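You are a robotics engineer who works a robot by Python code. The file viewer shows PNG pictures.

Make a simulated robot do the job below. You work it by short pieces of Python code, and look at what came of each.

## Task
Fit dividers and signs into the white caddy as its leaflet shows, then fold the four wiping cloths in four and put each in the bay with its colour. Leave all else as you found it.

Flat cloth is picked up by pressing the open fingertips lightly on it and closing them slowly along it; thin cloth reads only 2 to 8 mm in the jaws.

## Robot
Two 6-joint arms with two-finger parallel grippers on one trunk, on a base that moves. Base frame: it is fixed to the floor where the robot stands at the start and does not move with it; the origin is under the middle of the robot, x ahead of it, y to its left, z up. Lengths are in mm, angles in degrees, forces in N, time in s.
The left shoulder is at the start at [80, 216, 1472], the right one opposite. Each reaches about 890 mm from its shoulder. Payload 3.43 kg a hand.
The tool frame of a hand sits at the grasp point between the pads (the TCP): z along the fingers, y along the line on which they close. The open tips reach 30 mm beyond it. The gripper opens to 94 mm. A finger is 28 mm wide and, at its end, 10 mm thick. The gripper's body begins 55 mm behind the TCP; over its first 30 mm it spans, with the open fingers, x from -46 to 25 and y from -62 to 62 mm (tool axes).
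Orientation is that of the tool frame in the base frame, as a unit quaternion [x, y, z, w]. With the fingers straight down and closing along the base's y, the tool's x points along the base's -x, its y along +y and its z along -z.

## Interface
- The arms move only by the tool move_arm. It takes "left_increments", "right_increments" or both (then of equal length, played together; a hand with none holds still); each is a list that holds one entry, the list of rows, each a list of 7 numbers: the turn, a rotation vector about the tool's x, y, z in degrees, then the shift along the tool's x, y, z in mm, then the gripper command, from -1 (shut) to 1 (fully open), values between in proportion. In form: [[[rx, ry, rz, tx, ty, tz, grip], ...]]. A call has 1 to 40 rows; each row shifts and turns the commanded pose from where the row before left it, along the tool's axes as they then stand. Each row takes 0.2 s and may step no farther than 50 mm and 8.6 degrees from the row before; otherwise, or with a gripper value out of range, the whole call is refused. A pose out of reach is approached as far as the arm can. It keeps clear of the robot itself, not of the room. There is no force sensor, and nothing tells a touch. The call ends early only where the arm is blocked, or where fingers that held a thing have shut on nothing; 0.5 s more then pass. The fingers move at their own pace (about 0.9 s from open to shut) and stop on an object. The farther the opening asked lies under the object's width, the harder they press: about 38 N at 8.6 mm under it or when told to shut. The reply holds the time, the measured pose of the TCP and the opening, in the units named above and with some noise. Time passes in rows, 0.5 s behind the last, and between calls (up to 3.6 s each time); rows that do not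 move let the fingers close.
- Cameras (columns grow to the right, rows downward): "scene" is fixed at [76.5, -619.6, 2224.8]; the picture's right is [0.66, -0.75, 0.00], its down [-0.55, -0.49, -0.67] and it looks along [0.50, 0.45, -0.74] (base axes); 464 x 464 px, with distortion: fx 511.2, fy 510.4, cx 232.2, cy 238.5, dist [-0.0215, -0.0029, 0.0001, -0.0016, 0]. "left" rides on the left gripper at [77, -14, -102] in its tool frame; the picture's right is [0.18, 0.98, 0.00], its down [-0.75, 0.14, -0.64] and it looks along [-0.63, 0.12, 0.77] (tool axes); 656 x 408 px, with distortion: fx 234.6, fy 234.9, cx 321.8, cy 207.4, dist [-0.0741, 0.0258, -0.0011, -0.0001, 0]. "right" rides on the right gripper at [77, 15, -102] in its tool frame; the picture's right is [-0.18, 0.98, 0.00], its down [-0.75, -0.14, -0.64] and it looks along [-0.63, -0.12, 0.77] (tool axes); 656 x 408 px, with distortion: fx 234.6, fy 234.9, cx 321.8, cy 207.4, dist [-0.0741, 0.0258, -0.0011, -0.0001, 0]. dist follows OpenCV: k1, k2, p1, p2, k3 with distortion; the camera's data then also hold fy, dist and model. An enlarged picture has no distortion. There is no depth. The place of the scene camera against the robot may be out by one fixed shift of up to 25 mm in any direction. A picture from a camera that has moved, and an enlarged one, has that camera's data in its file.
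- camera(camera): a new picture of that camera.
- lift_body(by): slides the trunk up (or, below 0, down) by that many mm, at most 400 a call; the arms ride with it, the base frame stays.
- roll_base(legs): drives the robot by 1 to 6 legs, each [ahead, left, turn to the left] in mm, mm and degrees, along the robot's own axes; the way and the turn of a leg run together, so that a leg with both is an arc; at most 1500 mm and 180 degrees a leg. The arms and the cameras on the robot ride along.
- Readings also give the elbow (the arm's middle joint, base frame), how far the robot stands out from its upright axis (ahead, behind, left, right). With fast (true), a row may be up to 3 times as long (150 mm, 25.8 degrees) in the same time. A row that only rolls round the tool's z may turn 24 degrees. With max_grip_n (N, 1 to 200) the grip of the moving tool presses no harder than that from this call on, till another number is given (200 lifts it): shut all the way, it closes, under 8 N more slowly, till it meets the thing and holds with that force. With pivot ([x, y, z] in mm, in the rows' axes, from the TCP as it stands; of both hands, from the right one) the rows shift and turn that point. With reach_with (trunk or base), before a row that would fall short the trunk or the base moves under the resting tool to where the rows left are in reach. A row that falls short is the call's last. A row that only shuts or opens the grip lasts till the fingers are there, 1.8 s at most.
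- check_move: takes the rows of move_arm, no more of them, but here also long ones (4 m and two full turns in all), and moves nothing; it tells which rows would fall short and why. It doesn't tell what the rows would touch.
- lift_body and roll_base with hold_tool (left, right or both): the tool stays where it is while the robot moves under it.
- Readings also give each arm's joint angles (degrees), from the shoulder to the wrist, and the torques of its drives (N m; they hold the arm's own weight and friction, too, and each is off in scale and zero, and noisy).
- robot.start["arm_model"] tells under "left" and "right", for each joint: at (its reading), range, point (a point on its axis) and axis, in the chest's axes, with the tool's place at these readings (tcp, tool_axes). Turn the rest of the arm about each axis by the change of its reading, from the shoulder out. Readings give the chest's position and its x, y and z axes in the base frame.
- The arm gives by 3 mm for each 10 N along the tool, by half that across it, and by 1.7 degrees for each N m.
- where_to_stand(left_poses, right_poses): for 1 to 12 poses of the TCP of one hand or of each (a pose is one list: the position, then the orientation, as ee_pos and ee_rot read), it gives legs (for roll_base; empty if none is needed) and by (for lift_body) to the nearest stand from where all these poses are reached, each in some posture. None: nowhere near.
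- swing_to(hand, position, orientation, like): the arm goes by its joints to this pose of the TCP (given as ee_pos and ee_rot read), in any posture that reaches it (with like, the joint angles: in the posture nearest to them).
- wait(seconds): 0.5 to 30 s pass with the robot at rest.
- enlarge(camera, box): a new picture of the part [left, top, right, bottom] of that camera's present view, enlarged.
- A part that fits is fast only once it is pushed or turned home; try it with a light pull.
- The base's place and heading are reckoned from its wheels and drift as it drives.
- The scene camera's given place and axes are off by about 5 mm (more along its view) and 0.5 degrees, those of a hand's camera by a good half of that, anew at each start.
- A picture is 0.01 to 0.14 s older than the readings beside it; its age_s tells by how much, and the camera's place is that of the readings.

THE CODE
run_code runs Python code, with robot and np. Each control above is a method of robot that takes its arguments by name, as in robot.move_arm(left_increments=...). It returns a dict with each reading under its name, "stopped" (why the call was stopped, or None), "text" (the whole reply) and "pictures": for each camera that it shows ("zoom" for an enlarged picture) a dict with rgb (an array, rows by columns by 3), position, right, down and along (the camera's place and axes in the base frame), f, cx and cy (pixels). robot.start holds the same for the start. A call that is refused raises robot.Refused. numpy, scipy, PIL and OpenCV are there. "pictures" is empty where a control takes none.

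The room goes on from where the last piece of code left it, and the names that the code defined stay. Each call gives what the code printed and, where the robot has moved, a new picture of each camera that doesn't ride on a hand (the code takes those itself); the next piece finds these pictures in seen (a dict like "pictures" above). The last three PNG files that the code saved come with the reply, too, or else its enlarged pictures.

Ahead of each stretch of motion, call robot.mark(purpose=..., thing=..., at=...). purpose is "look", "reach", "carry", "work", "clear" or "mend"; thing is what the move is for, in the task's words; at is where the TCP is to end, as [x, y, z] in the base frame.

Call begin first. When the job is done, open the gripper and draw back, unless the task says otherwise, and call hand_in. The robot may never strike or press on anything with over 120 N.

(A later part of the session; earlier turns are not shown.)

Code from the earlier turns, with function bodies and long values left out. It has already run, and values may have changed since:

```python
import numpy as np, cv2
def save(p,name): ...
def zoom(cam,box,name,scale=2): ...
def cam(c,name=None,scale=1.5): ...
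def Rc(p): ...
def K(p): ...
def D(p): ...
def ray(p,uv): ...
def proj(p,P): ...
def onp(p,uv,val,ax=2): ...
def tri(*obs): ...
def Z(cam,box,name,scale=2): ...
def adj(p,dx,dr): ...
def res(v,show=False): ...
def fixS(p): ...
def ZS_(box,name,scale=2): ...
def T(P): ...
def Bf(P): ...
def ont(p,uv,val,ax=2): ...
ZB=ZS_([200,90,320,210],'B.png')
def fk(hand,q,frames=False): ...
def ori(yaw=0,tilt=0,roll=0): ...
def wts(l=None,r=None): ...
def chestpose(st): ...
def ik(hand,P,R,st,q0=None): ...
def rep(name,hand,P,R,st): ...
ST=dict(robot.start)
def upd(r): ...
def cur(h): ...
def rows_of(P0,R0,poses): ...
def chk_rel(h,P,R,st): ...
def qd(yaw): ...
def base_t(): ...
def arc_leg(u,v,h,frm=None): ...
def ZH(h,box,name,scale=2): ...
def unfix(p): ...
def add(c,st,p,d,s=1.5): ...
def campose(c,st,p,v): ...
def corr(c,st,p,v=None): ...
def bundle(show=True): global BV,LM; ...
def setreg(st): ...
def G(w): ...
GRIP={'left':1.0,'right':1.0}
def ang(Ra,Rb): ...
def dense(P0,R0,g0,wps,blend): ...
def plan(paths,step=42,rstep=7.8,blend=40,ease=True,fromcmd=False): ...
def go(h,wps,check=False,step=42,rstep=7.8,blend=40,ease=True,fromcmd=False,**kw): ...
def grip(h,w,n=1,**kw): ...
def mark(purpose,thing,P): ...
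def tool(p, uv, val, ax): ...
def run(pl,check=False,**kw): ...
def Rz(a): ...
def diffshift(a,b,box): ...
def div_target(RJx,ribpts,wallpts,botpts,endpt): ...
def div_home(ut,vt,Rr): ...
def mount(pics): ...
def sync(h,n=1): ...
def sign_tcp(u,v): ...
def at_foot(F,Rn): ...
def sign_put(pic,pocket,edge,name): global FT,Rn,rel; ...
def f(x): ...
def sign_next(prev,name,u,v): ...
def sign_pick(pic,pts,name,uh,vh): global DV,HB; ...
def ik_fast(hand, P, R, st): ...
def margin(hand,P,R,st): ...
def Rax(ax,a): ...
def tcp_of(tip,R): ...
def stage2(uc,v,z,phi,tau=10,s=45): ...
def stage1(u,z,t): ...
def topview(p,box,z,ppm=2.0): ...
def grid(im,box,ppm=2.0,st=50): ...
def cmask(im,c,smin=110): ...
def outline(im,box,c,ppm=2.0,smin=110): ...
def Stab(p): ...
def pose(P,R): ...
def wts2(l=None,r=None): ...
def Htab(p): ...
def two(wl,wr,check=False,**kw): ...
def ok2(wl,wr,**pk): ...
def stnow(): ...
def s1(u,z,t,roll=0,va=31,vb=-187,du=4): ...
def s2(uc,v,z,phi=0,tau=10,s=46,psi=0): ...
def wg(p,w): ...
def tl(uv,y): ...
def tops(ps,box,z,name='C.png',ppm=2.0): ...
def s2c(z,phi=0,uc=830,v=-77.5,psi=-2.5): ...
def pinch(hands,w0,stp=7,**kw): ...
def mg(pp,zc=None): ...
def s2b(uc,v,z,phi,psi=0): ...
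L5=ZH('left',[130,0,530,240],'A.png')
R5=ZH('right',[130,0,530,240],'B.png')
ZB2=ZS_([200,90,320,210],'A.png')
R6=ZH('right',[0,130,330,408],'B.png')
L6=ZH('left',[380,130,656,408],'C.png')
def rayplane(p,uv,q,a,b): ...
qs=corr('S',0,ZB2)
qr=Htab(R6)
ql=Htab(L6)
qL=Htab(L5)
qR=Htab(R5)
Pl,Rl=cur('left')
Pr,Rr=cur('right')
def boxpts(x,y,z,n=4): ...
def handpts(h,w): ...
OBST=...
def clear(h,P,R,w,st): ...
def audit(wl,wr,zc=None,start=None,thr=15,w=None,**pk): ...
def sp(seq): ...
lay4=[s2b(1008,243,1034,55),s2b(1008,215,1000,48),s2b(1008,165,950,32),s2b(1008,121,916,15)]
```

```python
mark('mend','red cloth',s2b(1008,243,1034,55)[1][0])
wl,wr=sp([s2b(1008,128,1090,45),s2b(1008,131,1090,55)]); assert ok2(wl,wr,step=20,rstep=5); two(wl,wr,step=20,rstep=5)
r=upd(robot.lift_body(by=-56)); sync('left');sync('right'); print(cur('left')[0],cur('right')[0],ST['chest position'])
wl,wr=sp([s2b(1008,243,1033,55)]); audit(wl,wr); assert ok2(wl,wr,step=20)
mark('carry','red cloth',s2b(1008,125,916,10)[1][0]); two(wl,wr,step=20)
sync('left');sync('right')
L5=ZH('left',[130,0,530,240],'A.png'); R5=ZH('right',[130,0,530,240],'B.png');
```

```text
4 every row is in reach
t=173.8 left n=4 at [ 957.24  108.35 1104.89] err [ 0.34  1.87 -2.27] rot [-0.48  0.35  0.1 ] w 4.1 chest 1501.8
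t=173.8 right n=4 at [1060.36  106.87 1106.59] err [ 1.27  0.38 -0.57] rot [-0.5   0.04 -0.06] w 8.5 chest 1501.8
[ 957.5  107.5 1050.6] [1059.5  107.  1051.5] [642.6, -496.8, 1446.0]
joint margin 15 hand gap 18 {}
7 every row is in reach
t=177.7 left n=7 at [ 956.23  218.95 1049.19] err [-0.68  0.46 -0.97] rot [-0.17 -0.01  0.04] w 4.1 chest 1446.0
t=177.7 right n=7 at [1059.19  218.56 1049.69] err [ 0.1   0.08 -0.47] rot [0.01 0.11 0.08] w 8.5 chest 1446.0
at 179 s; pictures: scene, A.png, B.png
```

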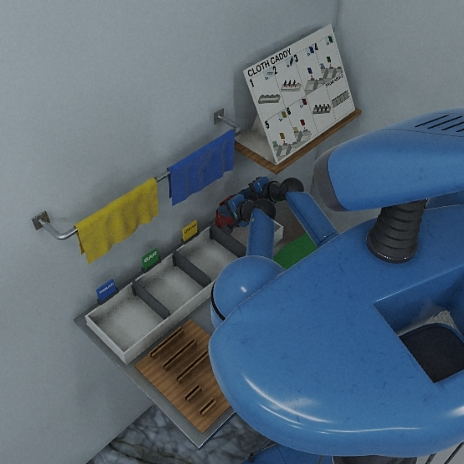

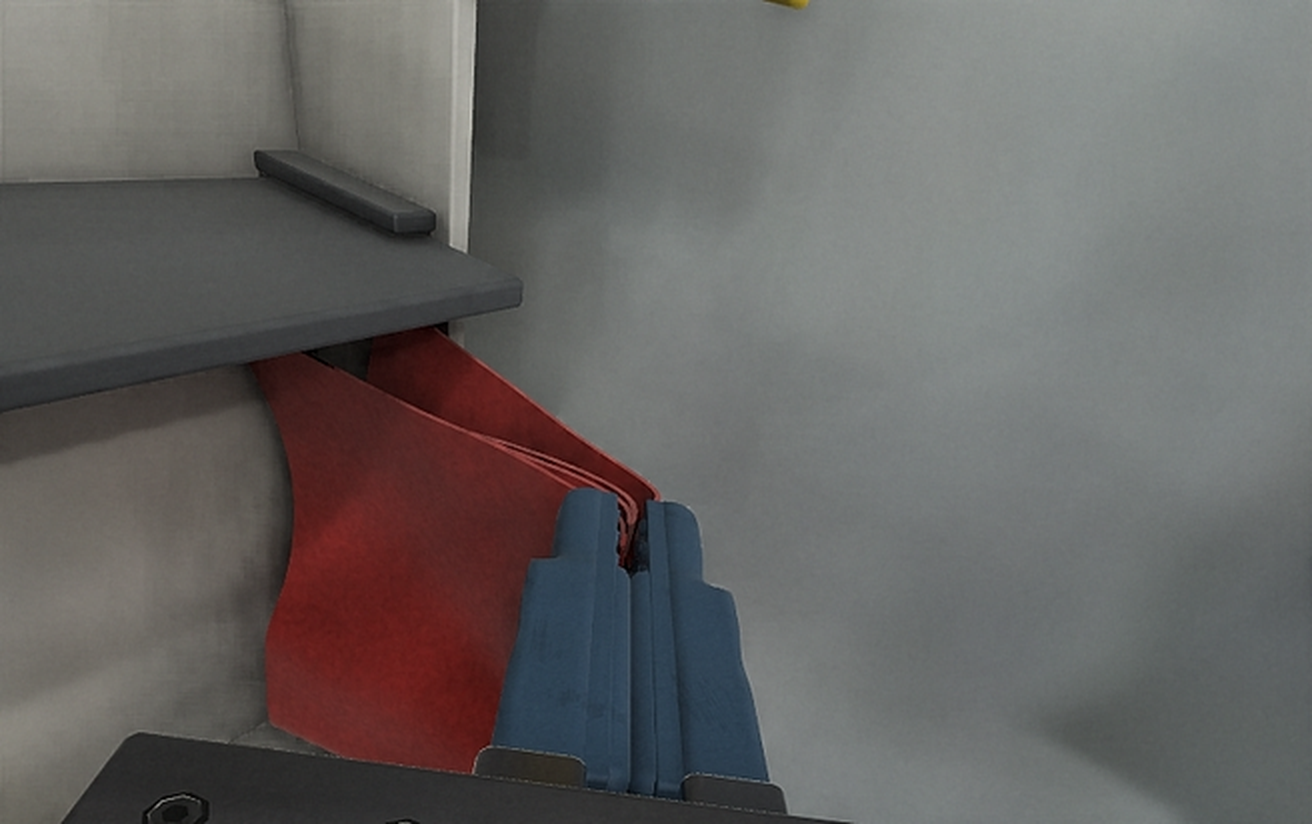

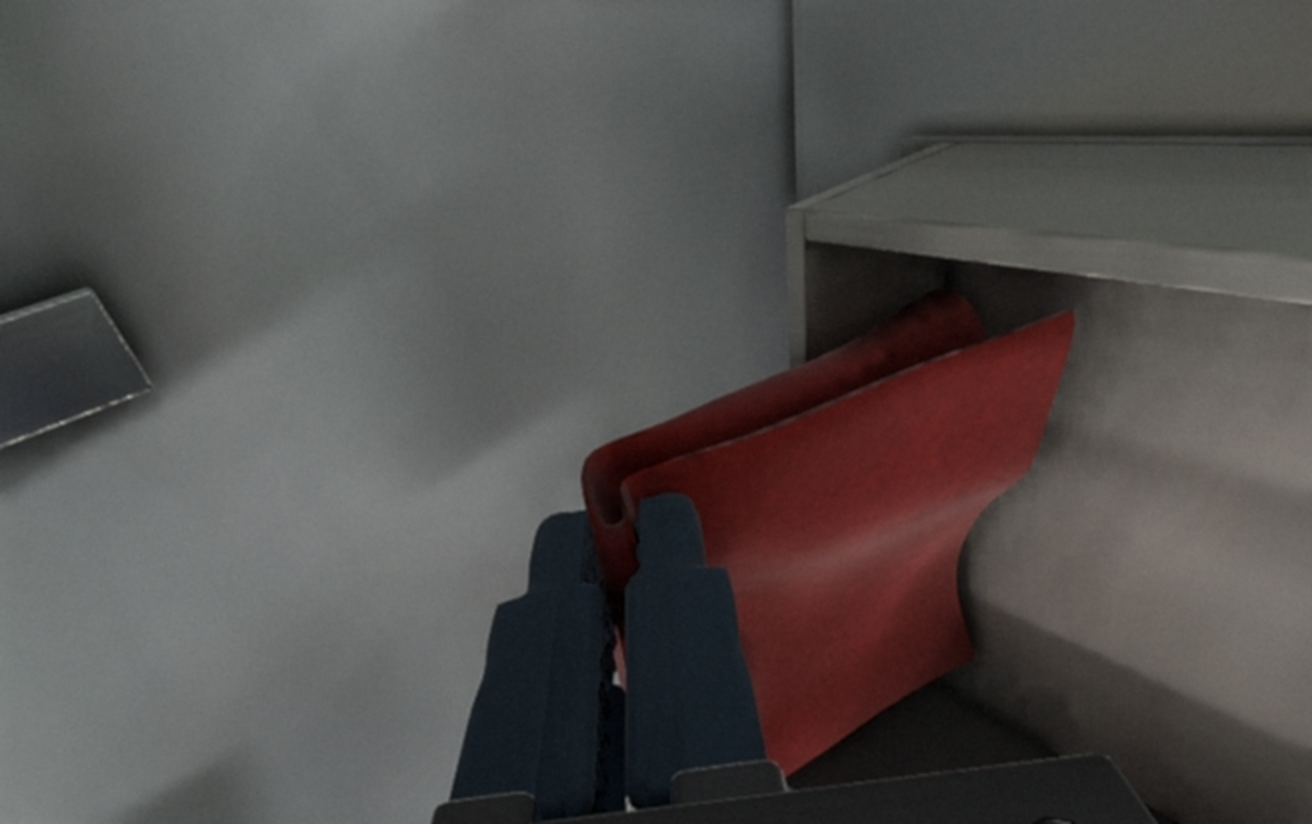

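```python
def lay(uc): return sp([s2b(uc,230,1021,50),s2b(uc,205,1002,43),s2b(uc,160,955,26),s2b(uc,122,917,6)])
wl,wr=lay(1008); audit(wl,wr); assert ok2(wl,wr,step=15,rstep=5)
two(wl,wr,step=15,rstep=5)
sync('left');sync('right')
L5=ZH('left',[130,0,530,240],'A.png'); R5=ZH('right',[130,0,530,240],'B.png');
```

```text
joint margin -2 hand gap 19 {('left', 'div3'): (13, 4.0), ('right', 'shelf'): (-11, 4.0), ('left', 'front'): (7, 4.0), ('right', 'leaflet'): (13, 4.0), ('right', 'front'): (7, 4.0), ('left', 'floor'): (9, 4.0), ('right', 'floor'): (9, 4.0), ('left', 'table'): (15, 4.0), ('right', 'table'): (15, 4.0)}
12 every row is in reach
t=181.6 left n=12 at [956.51 120.43 946.29] err [-0.4   1.56 -0.47] rot [ 0.2  -0.08 -0.11] w 4.1 chest 1445.9
t=181.6 right n=12 at [1059.83  118.86  946.59] err [ 0.74 -0.01 -0.17] rot [0.2  0.06 0.04] w 8.5 chest 1445.9
at 182 s; pictures: scene, A.png, B.png
```

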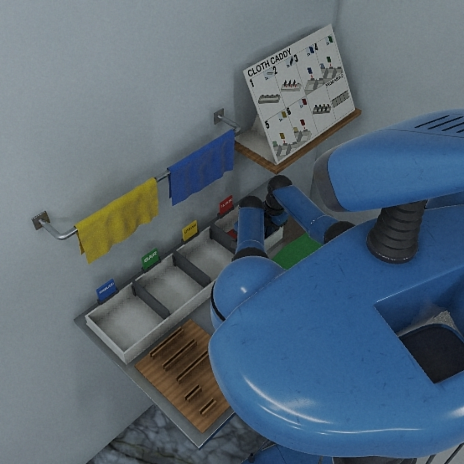

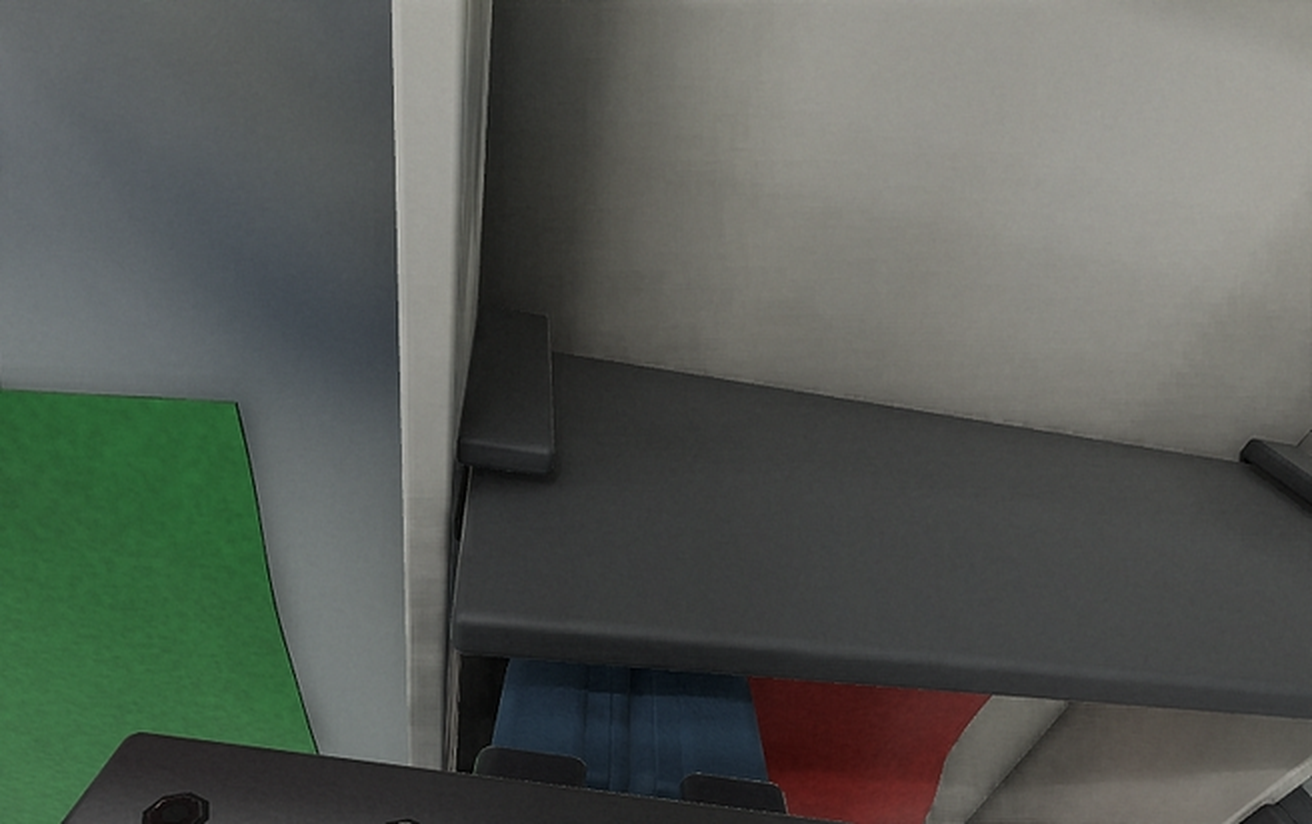

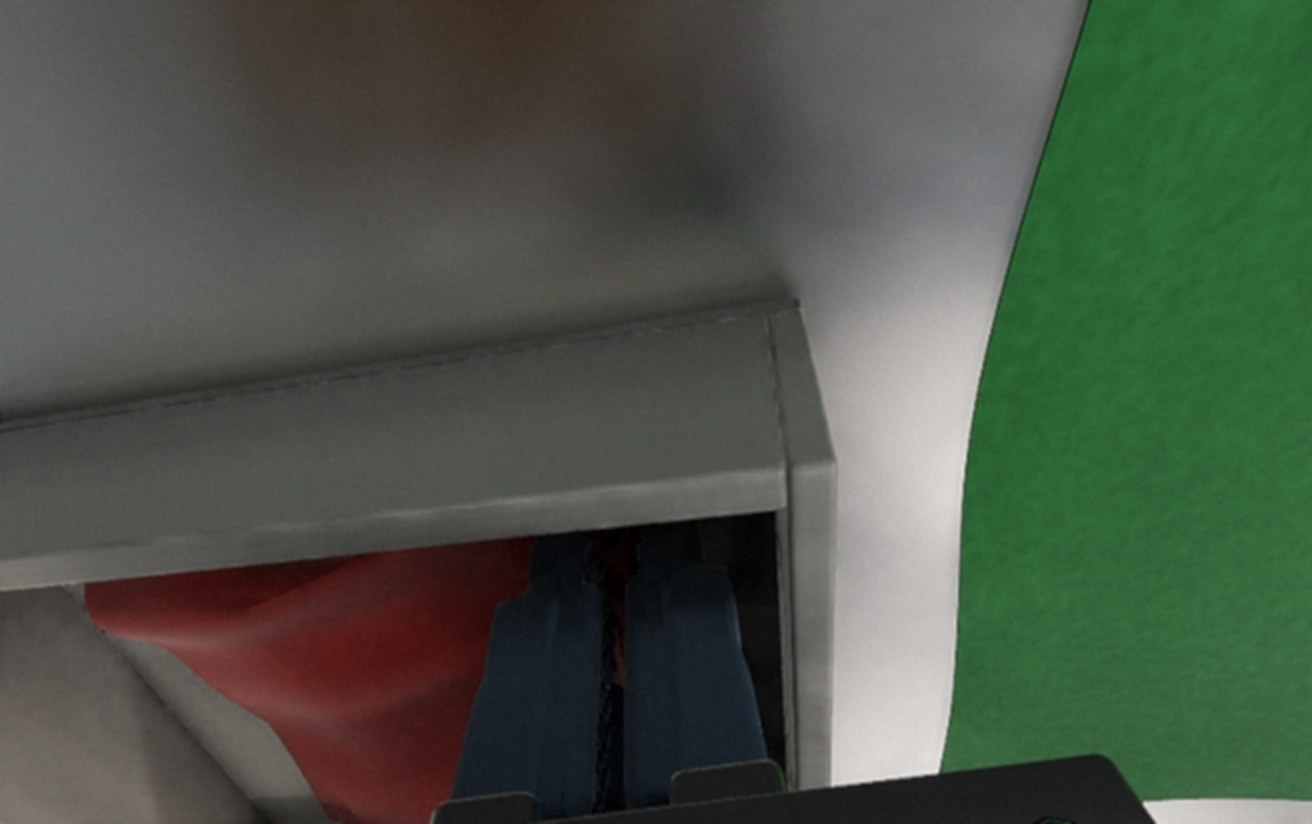

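```python
print(ST['right_joint torques'])
GRIP['left']=GRIP['right']=G(21)
seq=[s2b(1008,127,926,14),s2b(1008,140,975,26),s2b(1008,120,1015,28)]
wl,wr=sp(seq); res=audit(wl,wr,blend=10); assert ok2(wl,wr,step=22,rstep=5,blend=10)
mark('clear','red cloth',wr[-1][0]); grip(['left','right'],21)
two(wl,wr,step=22,rstep=5,blend=10)
sync('left');sync('right')
L5=ZH('left',[60,0,560,250],'A.png'); R5=ZH('right',[100,0,600,250],'B.png');
b4=[900,60,1120,290]; tops([L5,R5],b4,912,ppm=3);
```

```text
[0.53, 22.12, -0.15, 7.75, -0.2, 0.13, 0.0]
joint margin -2 hand gap 19 {('left', 'table'): (13, 0.0), ('left', 'front'): (1, 0.8), ('left', 'floor'): (7, 0.0), ('left', 'div3'): (13, 1.2), ('right', 'table'): (14, 0.0), ('right', 'shelf'): (-10, 0.0), ('right', 'leaflet'): (13, 0.0), ('right', 'front'): (-1, 0.0), ('right', 'floor'): (8, 0.0)}
7 every row is in reach
t=186.7 left w 20.7 [956.8 120.6 944.8] None
t=186.7 right w 21.5 [1060.4  119.5  946.6] None
t=188.6 left n=7 at [ 956.71  105.12 1041.29] err [-0.2  -0.83 -0.13] rot [-0.12  0.19  0.28] w 20.7 chest 1446.0
t=188.6 right n=7 at [1058.61  105.88 1040.89] err [-0.48 -0.07 -0.53] rot [-0.3  -0.07  0.  ] w 21.5 chest 1446.0
at 189 s; pictures: scene, A.png, B.png, C.png
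```

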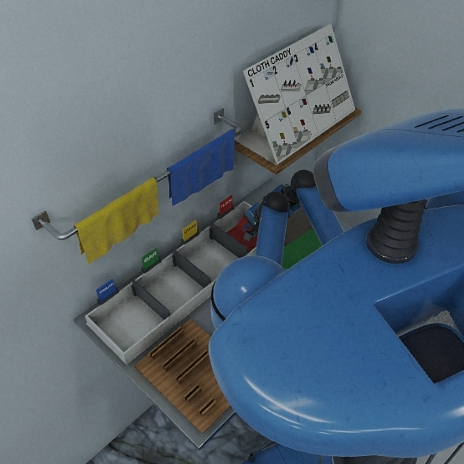

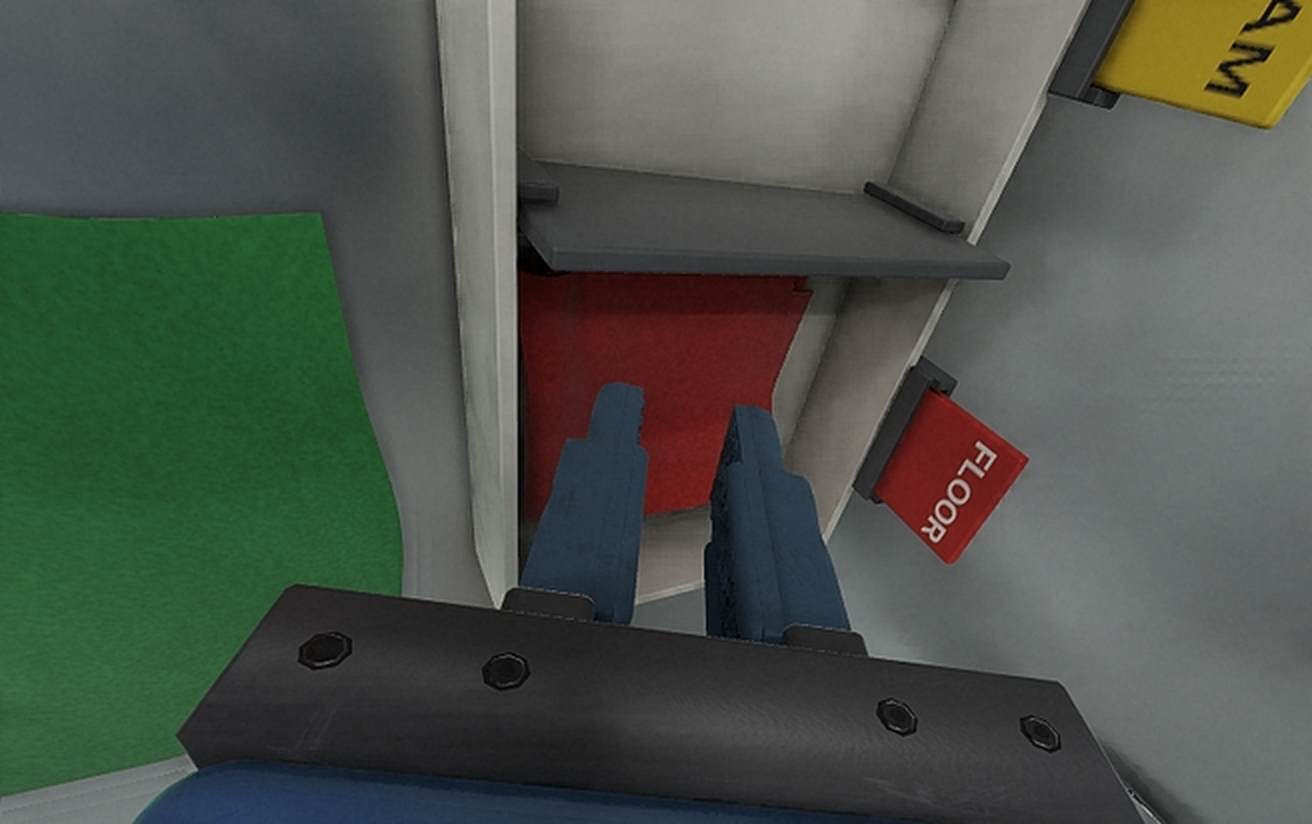

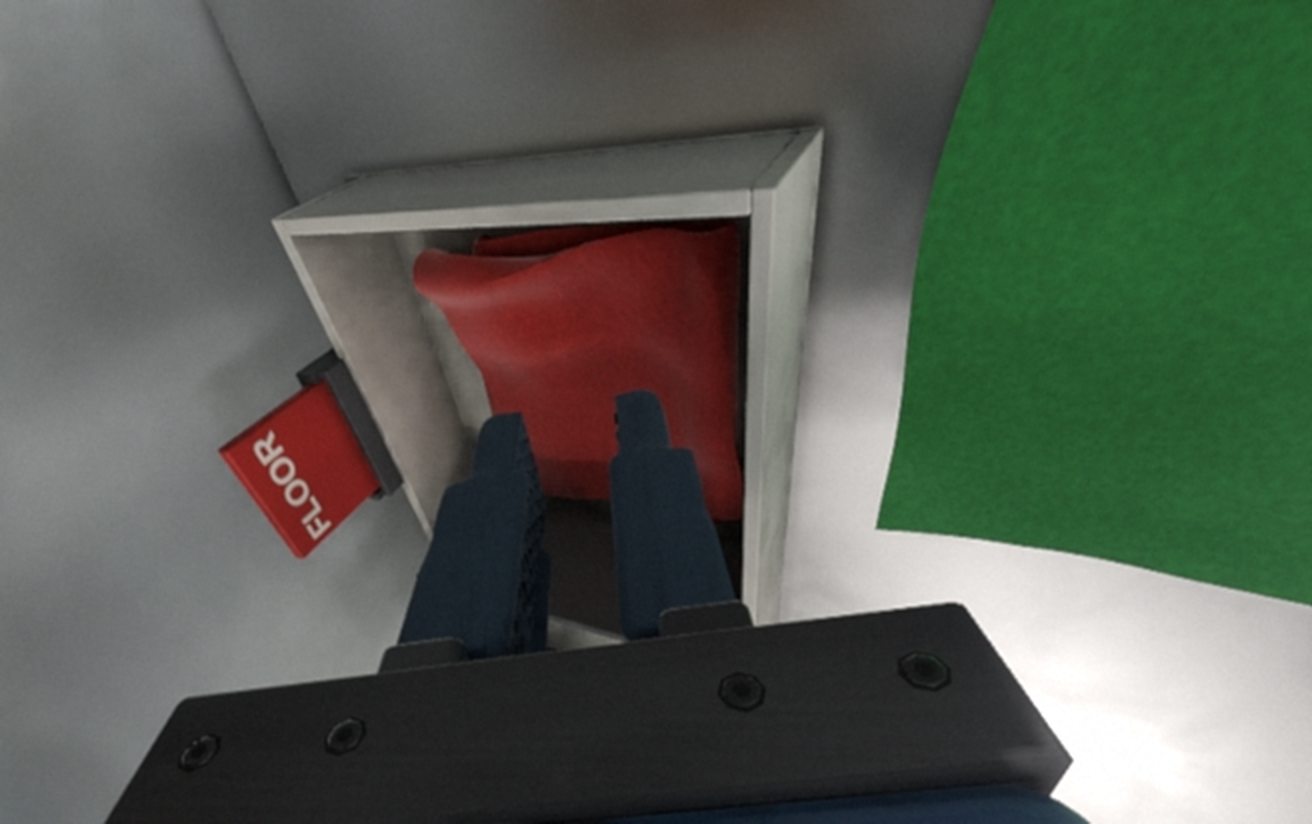

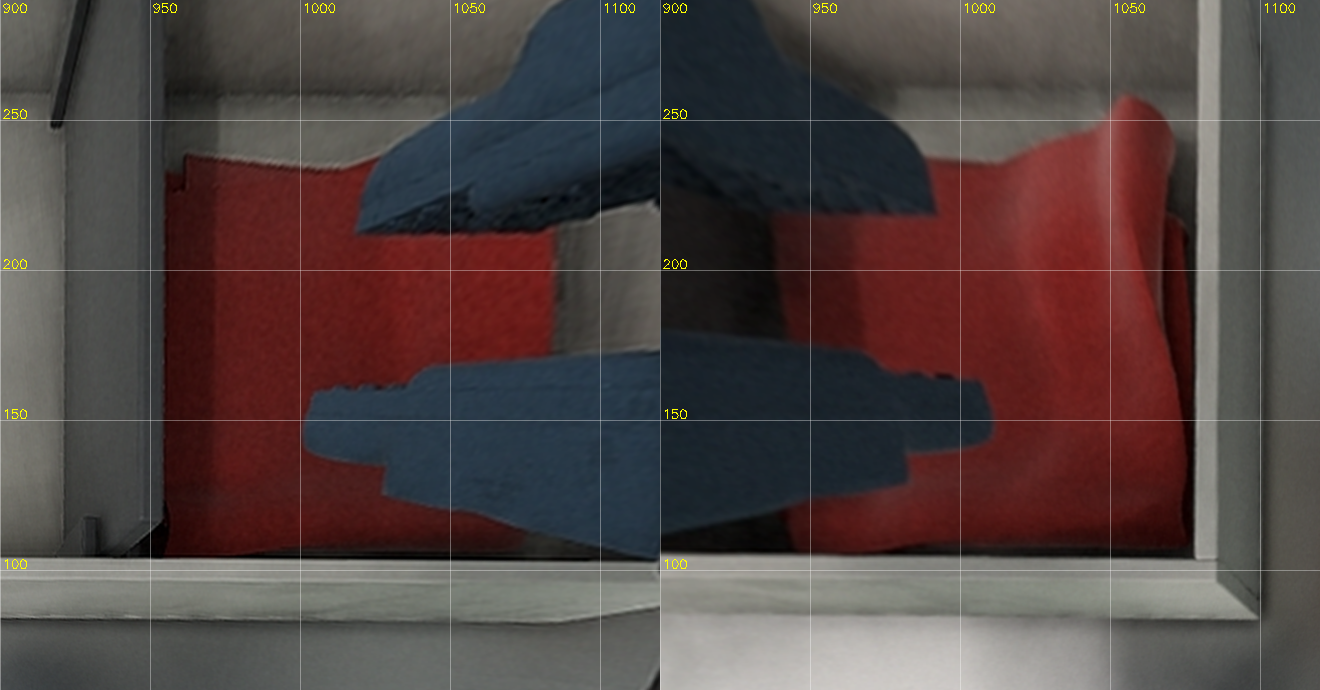

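```python
R7=ZH('right',[220,60,400,190],'A.png'); L7=ZH('left',[240,80,400,200],'B.png'); S7=ZS_([210,190,290,270],'C.png')
```

```text
at 189 s; pictures: A.png, B.png, C.png
```

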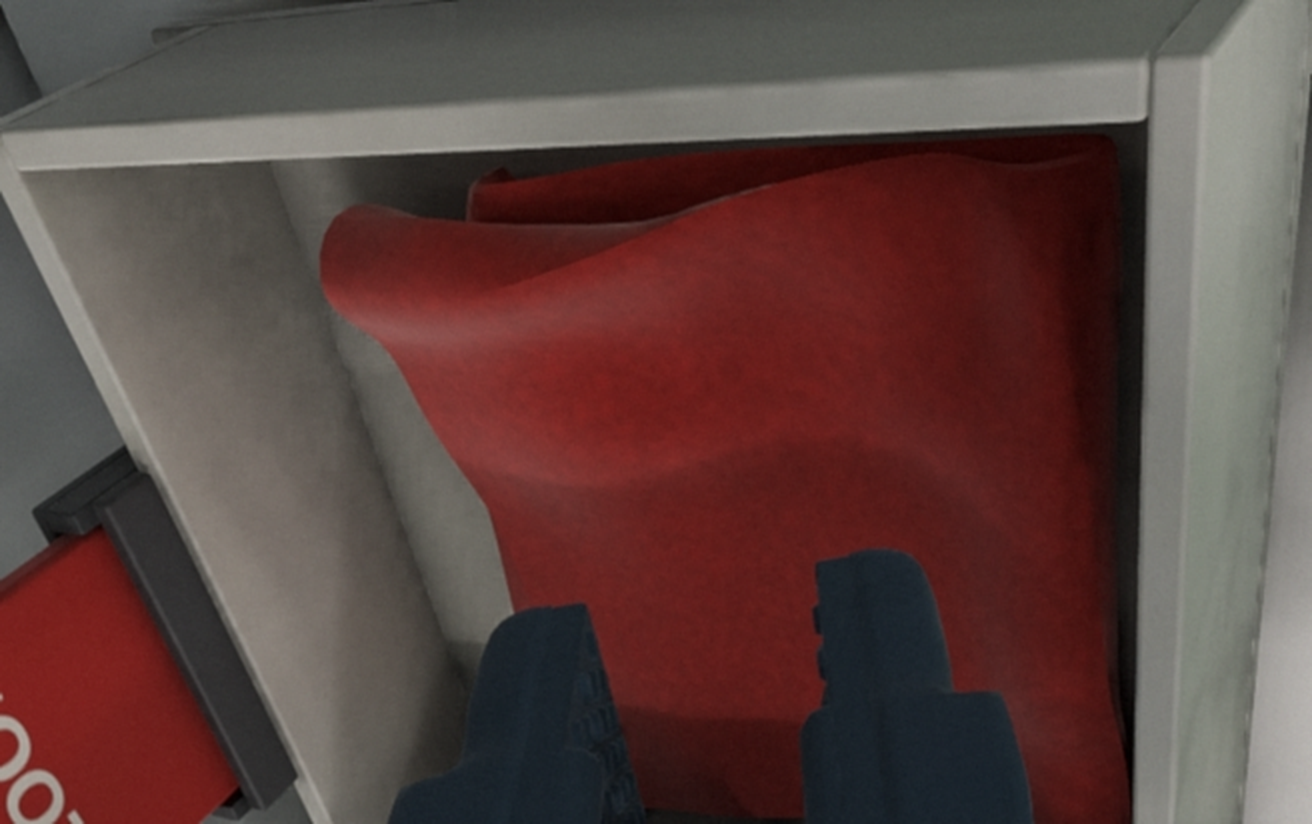

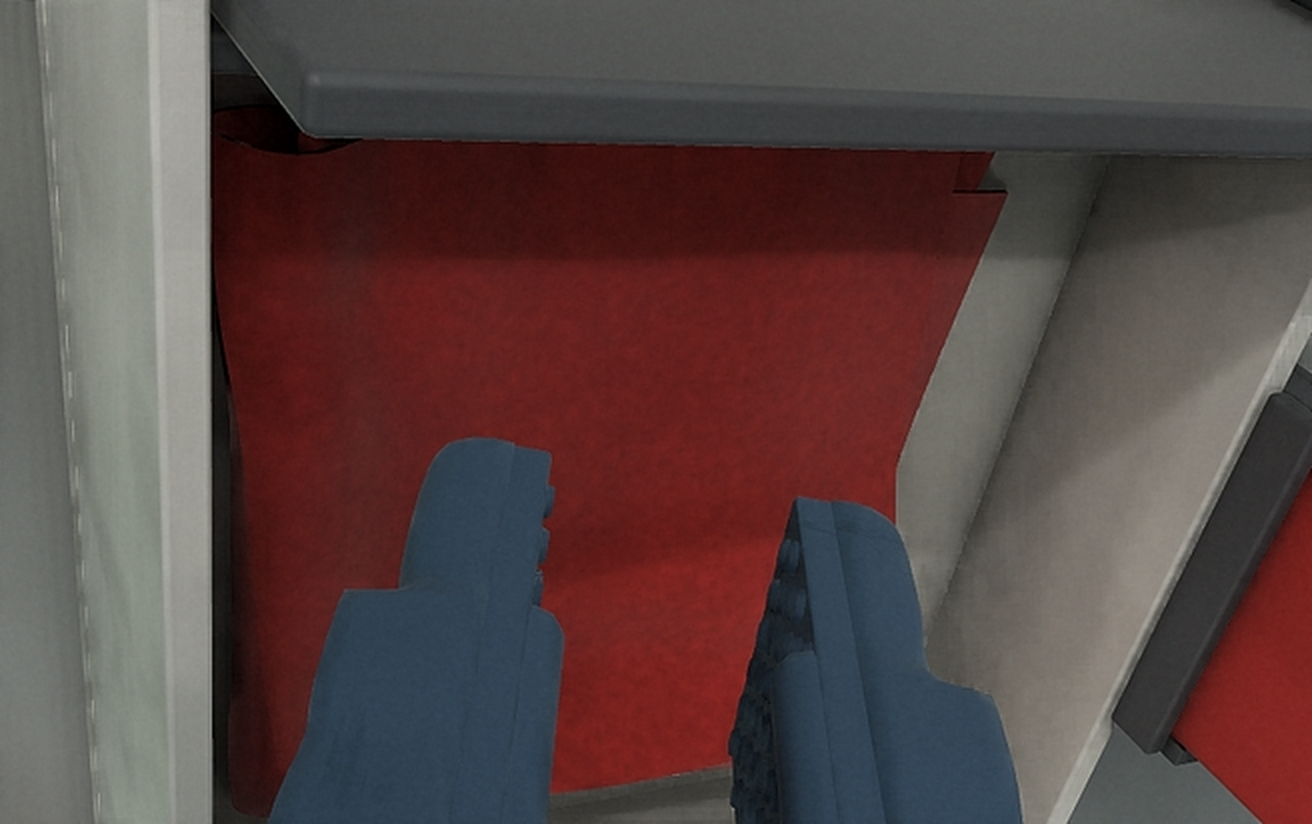

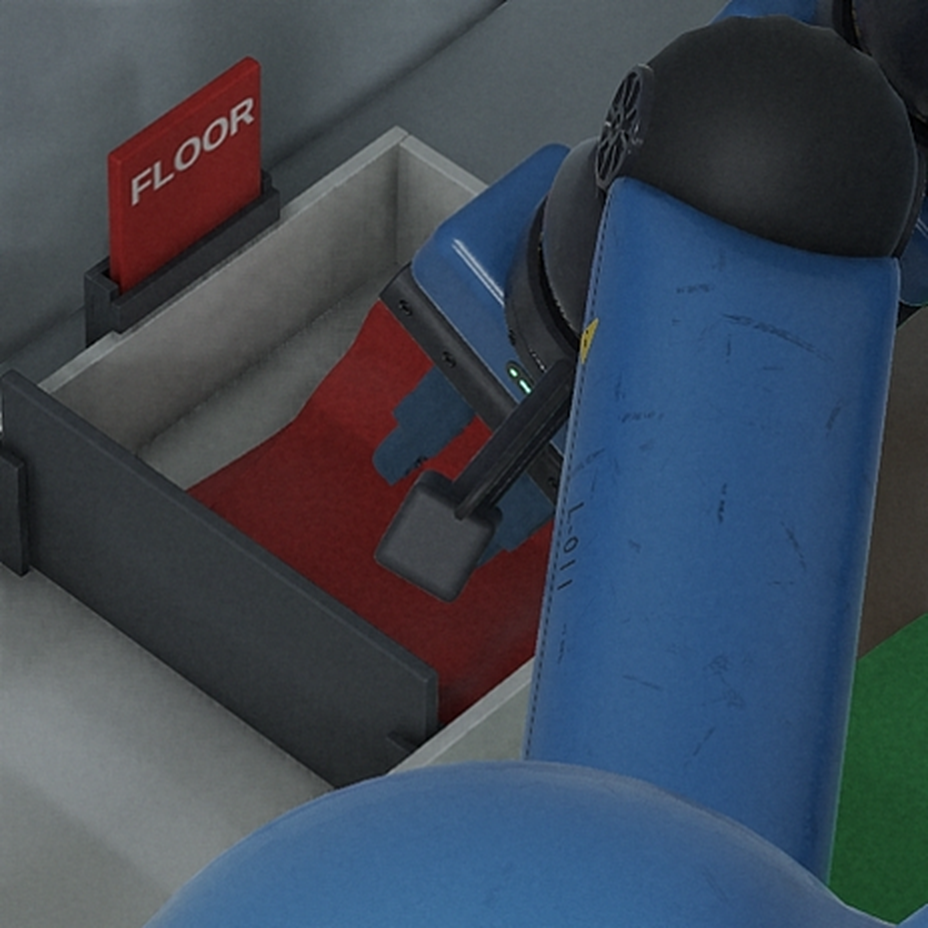

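```python
pl=ZH('left',[0,0,656,408],'A.png',1.5); pr=ZH('right',[0,0,656,408],'B.png',1.5); ps=cam('scene','C.png',2)
print(cur('left'),cur('right'),base_t(),ST['chest position'])
```

```text
(array([ 957. ,  105. , 1041.8]), array([[-1. , -0. ,  0.1],
       [ 0. ,  0.9,  0.5],
       [-0.1,  0.5, -0.9]])) (array([1058. ,  105.7, 1041. ]), array([[ 1. ,  0. , -0.1],
       [ 0. , -0.9,  0.5],
       [-0.1, -0.5, -0.9]])) (np.float64(655.0264406540081), np.float64(-460.4241646155482), np.float64(68.41357469328871)) [642.8, -496.5, 1446.0]
at 189 s; pictures: A.png, B.png, C.png
```

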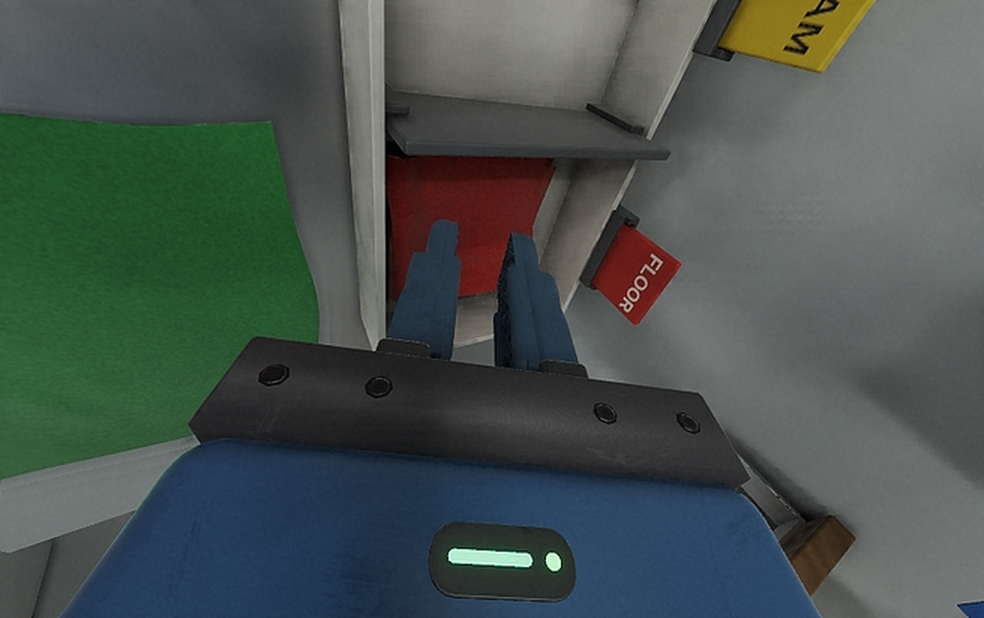

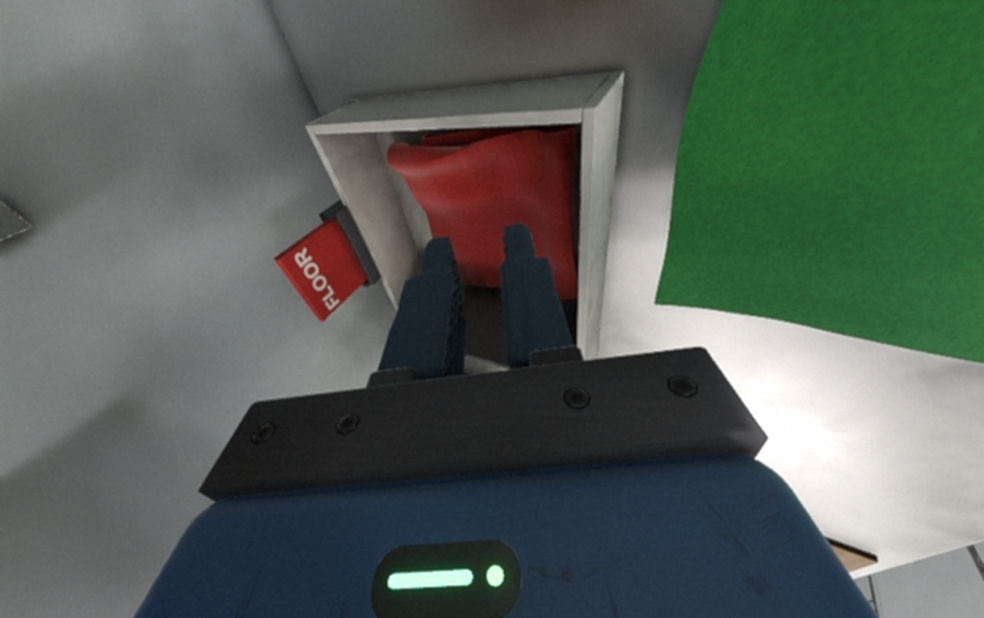

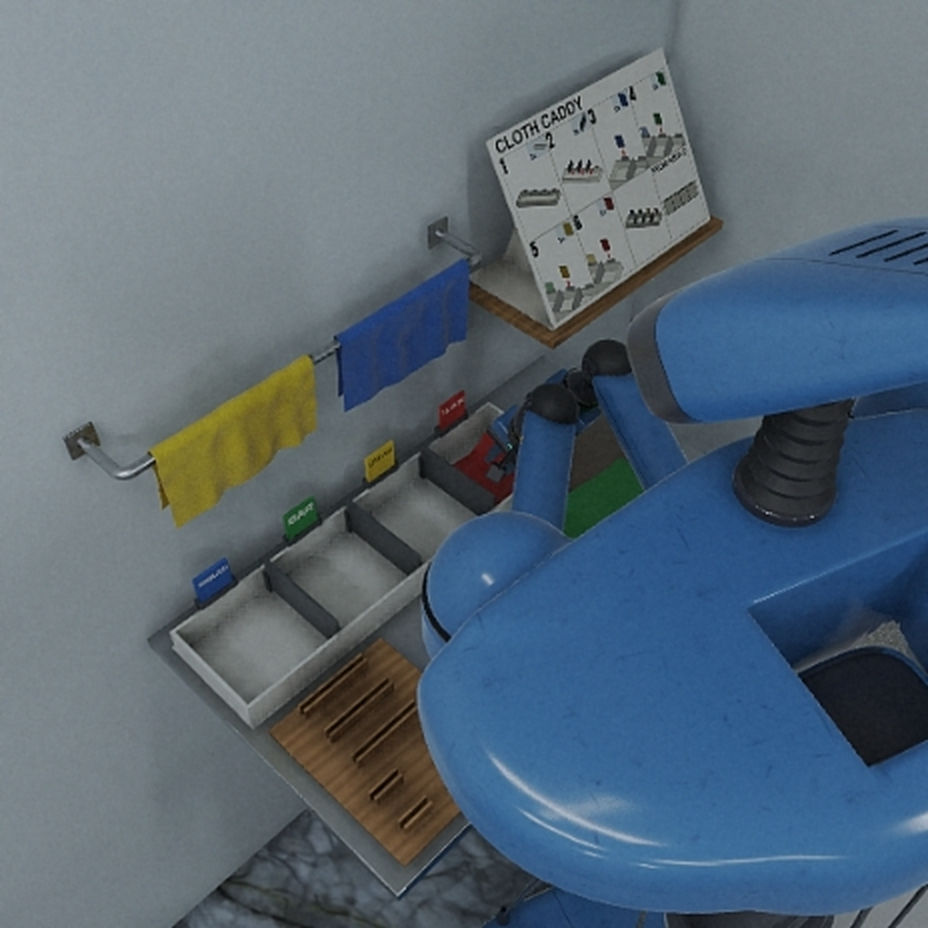

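```python
pr2=ZH('right',[230,60,410,220],'A.png',1.5); pl2=ZH('left',[230,70,410,230],'B.png',1.5)
tops([pl,pr],(900,60,1120,290),912,'C.png',2.5)
```

```text
at 189 s; pictures: A.png, B.png, C.png
```

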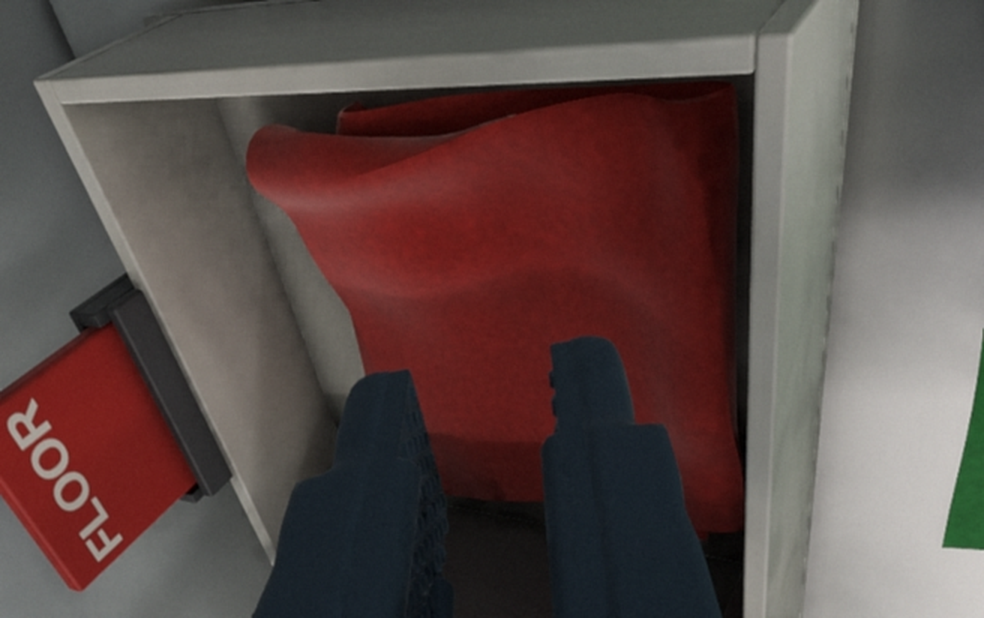

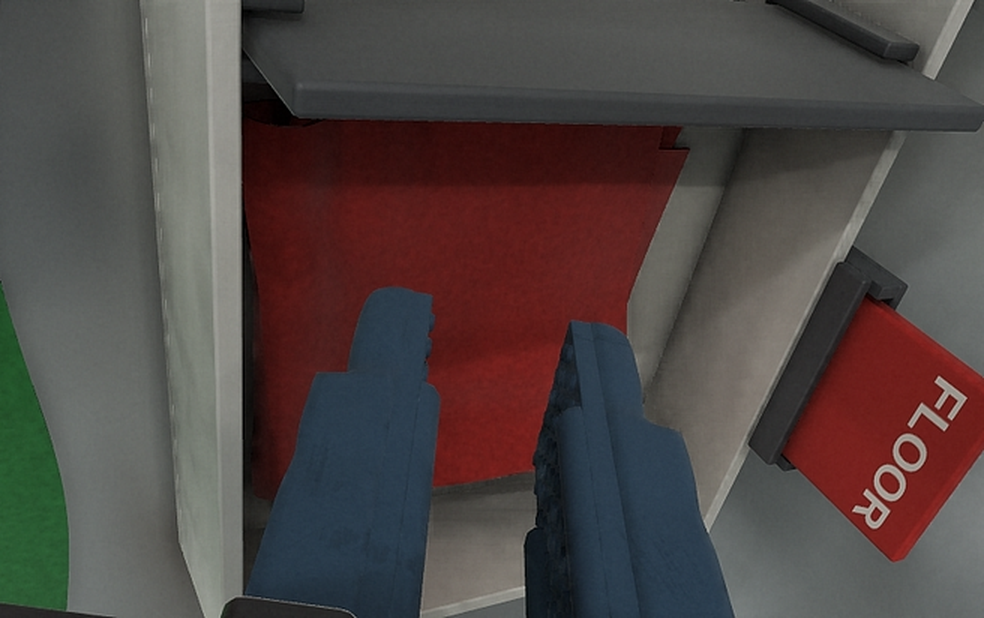

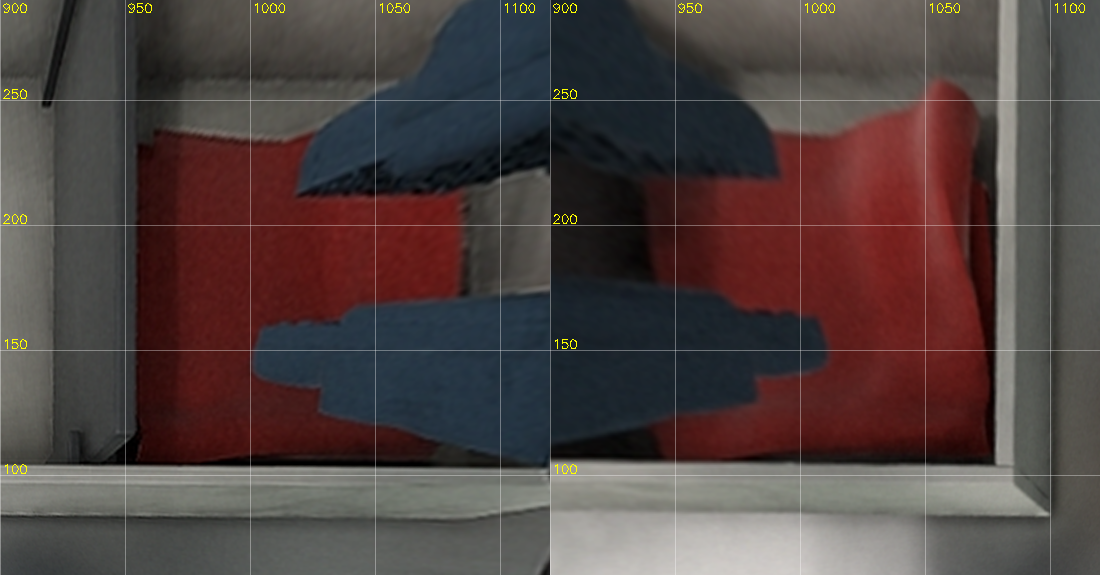

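```python
def rp(u,v,z,phi=26,tau=2,w=0):
    R=Rax([1,0,0],phi)@ori(90,tau); return (tcp_of([u,v,z],R),R,G(w))
L0=cur('left')
Lw=(L0[0]+[-30,-25,5],L0[1],G(21))
wr=[rp(1042,175,975),rp(1038,210,945),rp(1047,214,927),rp(1061,214,916.5)]
wl=[(L0[0]+[-22,-15,3],L0[1],G(21)),Lw,Lw,Lw]
res=audit(wl,wr,blend=15)
ok2(wl,wr,step=25,blend=15)
print(handpts('right',6)[:5], len(handpts('right',6)))
```

```text
joint margin -4 hand gap 7 {('right', 'shelf'): (-8, 1.7), ('right', 'leaflet'): (14, 1.8), ('right', 'floor'): (4, 4.0), ('right', 'table'): (10, 4.0), ('right', 'endR'): (10, 4.0)}
8 every row is in reach
[[-14. -13.   0.   0.]
 [-14. -13.  15.   0.]
 [-14. -13.  30.   0.]
 [  0. -13.   0.   0.]
 [  0. -13.  15.   0.]] 588
at 189 s; pictures: scene
```

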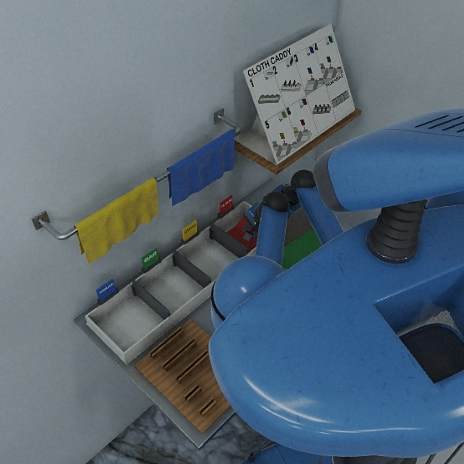

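```python
st=(*base_t(),ST['chest position'][2])
for ph in (26,30,34):
    wr=[rp(1048,150,972,ph+2),rp(1038,196,943,ph+3),rp(1045,211,928,ph+1),rp(1059,212,917,ph)]
    print(ph,[round(margin('right',p[0],p[1],st)) for p in wr], ik_fast('right',*wr[-1][:2],st))
    res=audit(wl,wr,blend=15)
```

```text
26 [39, 16, 3, -3] (array([ -4. ,  51.8,  22.3, -12.4, -50.4, 114. ]), array([ 977.9, -172.5, 1250.8]), np.float64(681.5166839731872))
joint margin -3 hand gap 13 {('right', 'shelf'): (4, 3.0), ('right', 'floor'): (5, 4.0), ('right', 'table'): (11, 4.0), ('right', 'endR'): (11, 4.0)}
30 [43, 20, 7, 1] (array([ -3.6,  45.6,  33.1, -13.9, -51.3, 114.7]), array([ 973. , -194.8, 1219. ]), np.float64(673.0482072436445))
joint margin 1 hand gap 17 {('right', 'floor'): (4, 4.0), ('right', 'table'): (10, 4.0), ('right', 'endR'): (7, 4.0)}
34 [47, 23, 10, 5] (array([ -3.1,  41.6,  39. , -16. , -49.7, 116.1]), array([ 969.8, -211. , 1199.8]), np.float64(665.8426299013128))
joint margin 5 hand gap 17 {('right', 'floor'): (3, 4.0), ('right', 'endR'): (6, 4.0), ('right', 'table'): (9, 4.0)}
at 189 s; pictures: none, as the robot has not moved
```

```python
wr=[rp(1048,150,972,32,2),rp(1038,194,944,33,0),rp(1044,209,929,31,0),rp(1058,210,917,30,0)]
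Lw=(L0[0]+[-36,-30,8],L0[1],G(21)); wl=[(L0[0]+[-22,-15,3],L0[1],G(21)),(L0[0]+[-33,-27,7],L0[1],G(21)),Lw,Lw]
res=audit(wl,wr,blend=15)
assert not any(k[1] in('shelf','leaflet') for k in res) and all(v[0]>2 for v in res.values())
if ok2(wl,wr,step=22,blend=15):
    mark('work','red cloth (pat the fold flat)',wr[-1][0])
    two(wl,wr,step=22,blend=15)
    pr2=ZH('right',[230,90,410,250],'A.png',1.5); pl2=ZH('left',[230,70,480,260],'B.png',1.5)
```

```text
joint margin 3 hand gap 15 {('right', 'floor'): (4, 4.0), ('right', 'table'): (10, 4.0), ('right', 'endR'): (11, 4.0)}
8 every row is in reach
t=190.6 left n=8 at [ 920.65   74.88 1049.19] err [-0.38 -0.17 -0.57] rot [ 0.04  0.06 -0.01] w 20.7 chest 1446.0
t=190.6 right n=8 at [1058.7   195.51  944.29] err [0.7  0.51 1.31] rot [0.74 0.12 0.43] w 0.0 chest 1446.0
at 191 s; pictures: scene, A.png, B.png
```

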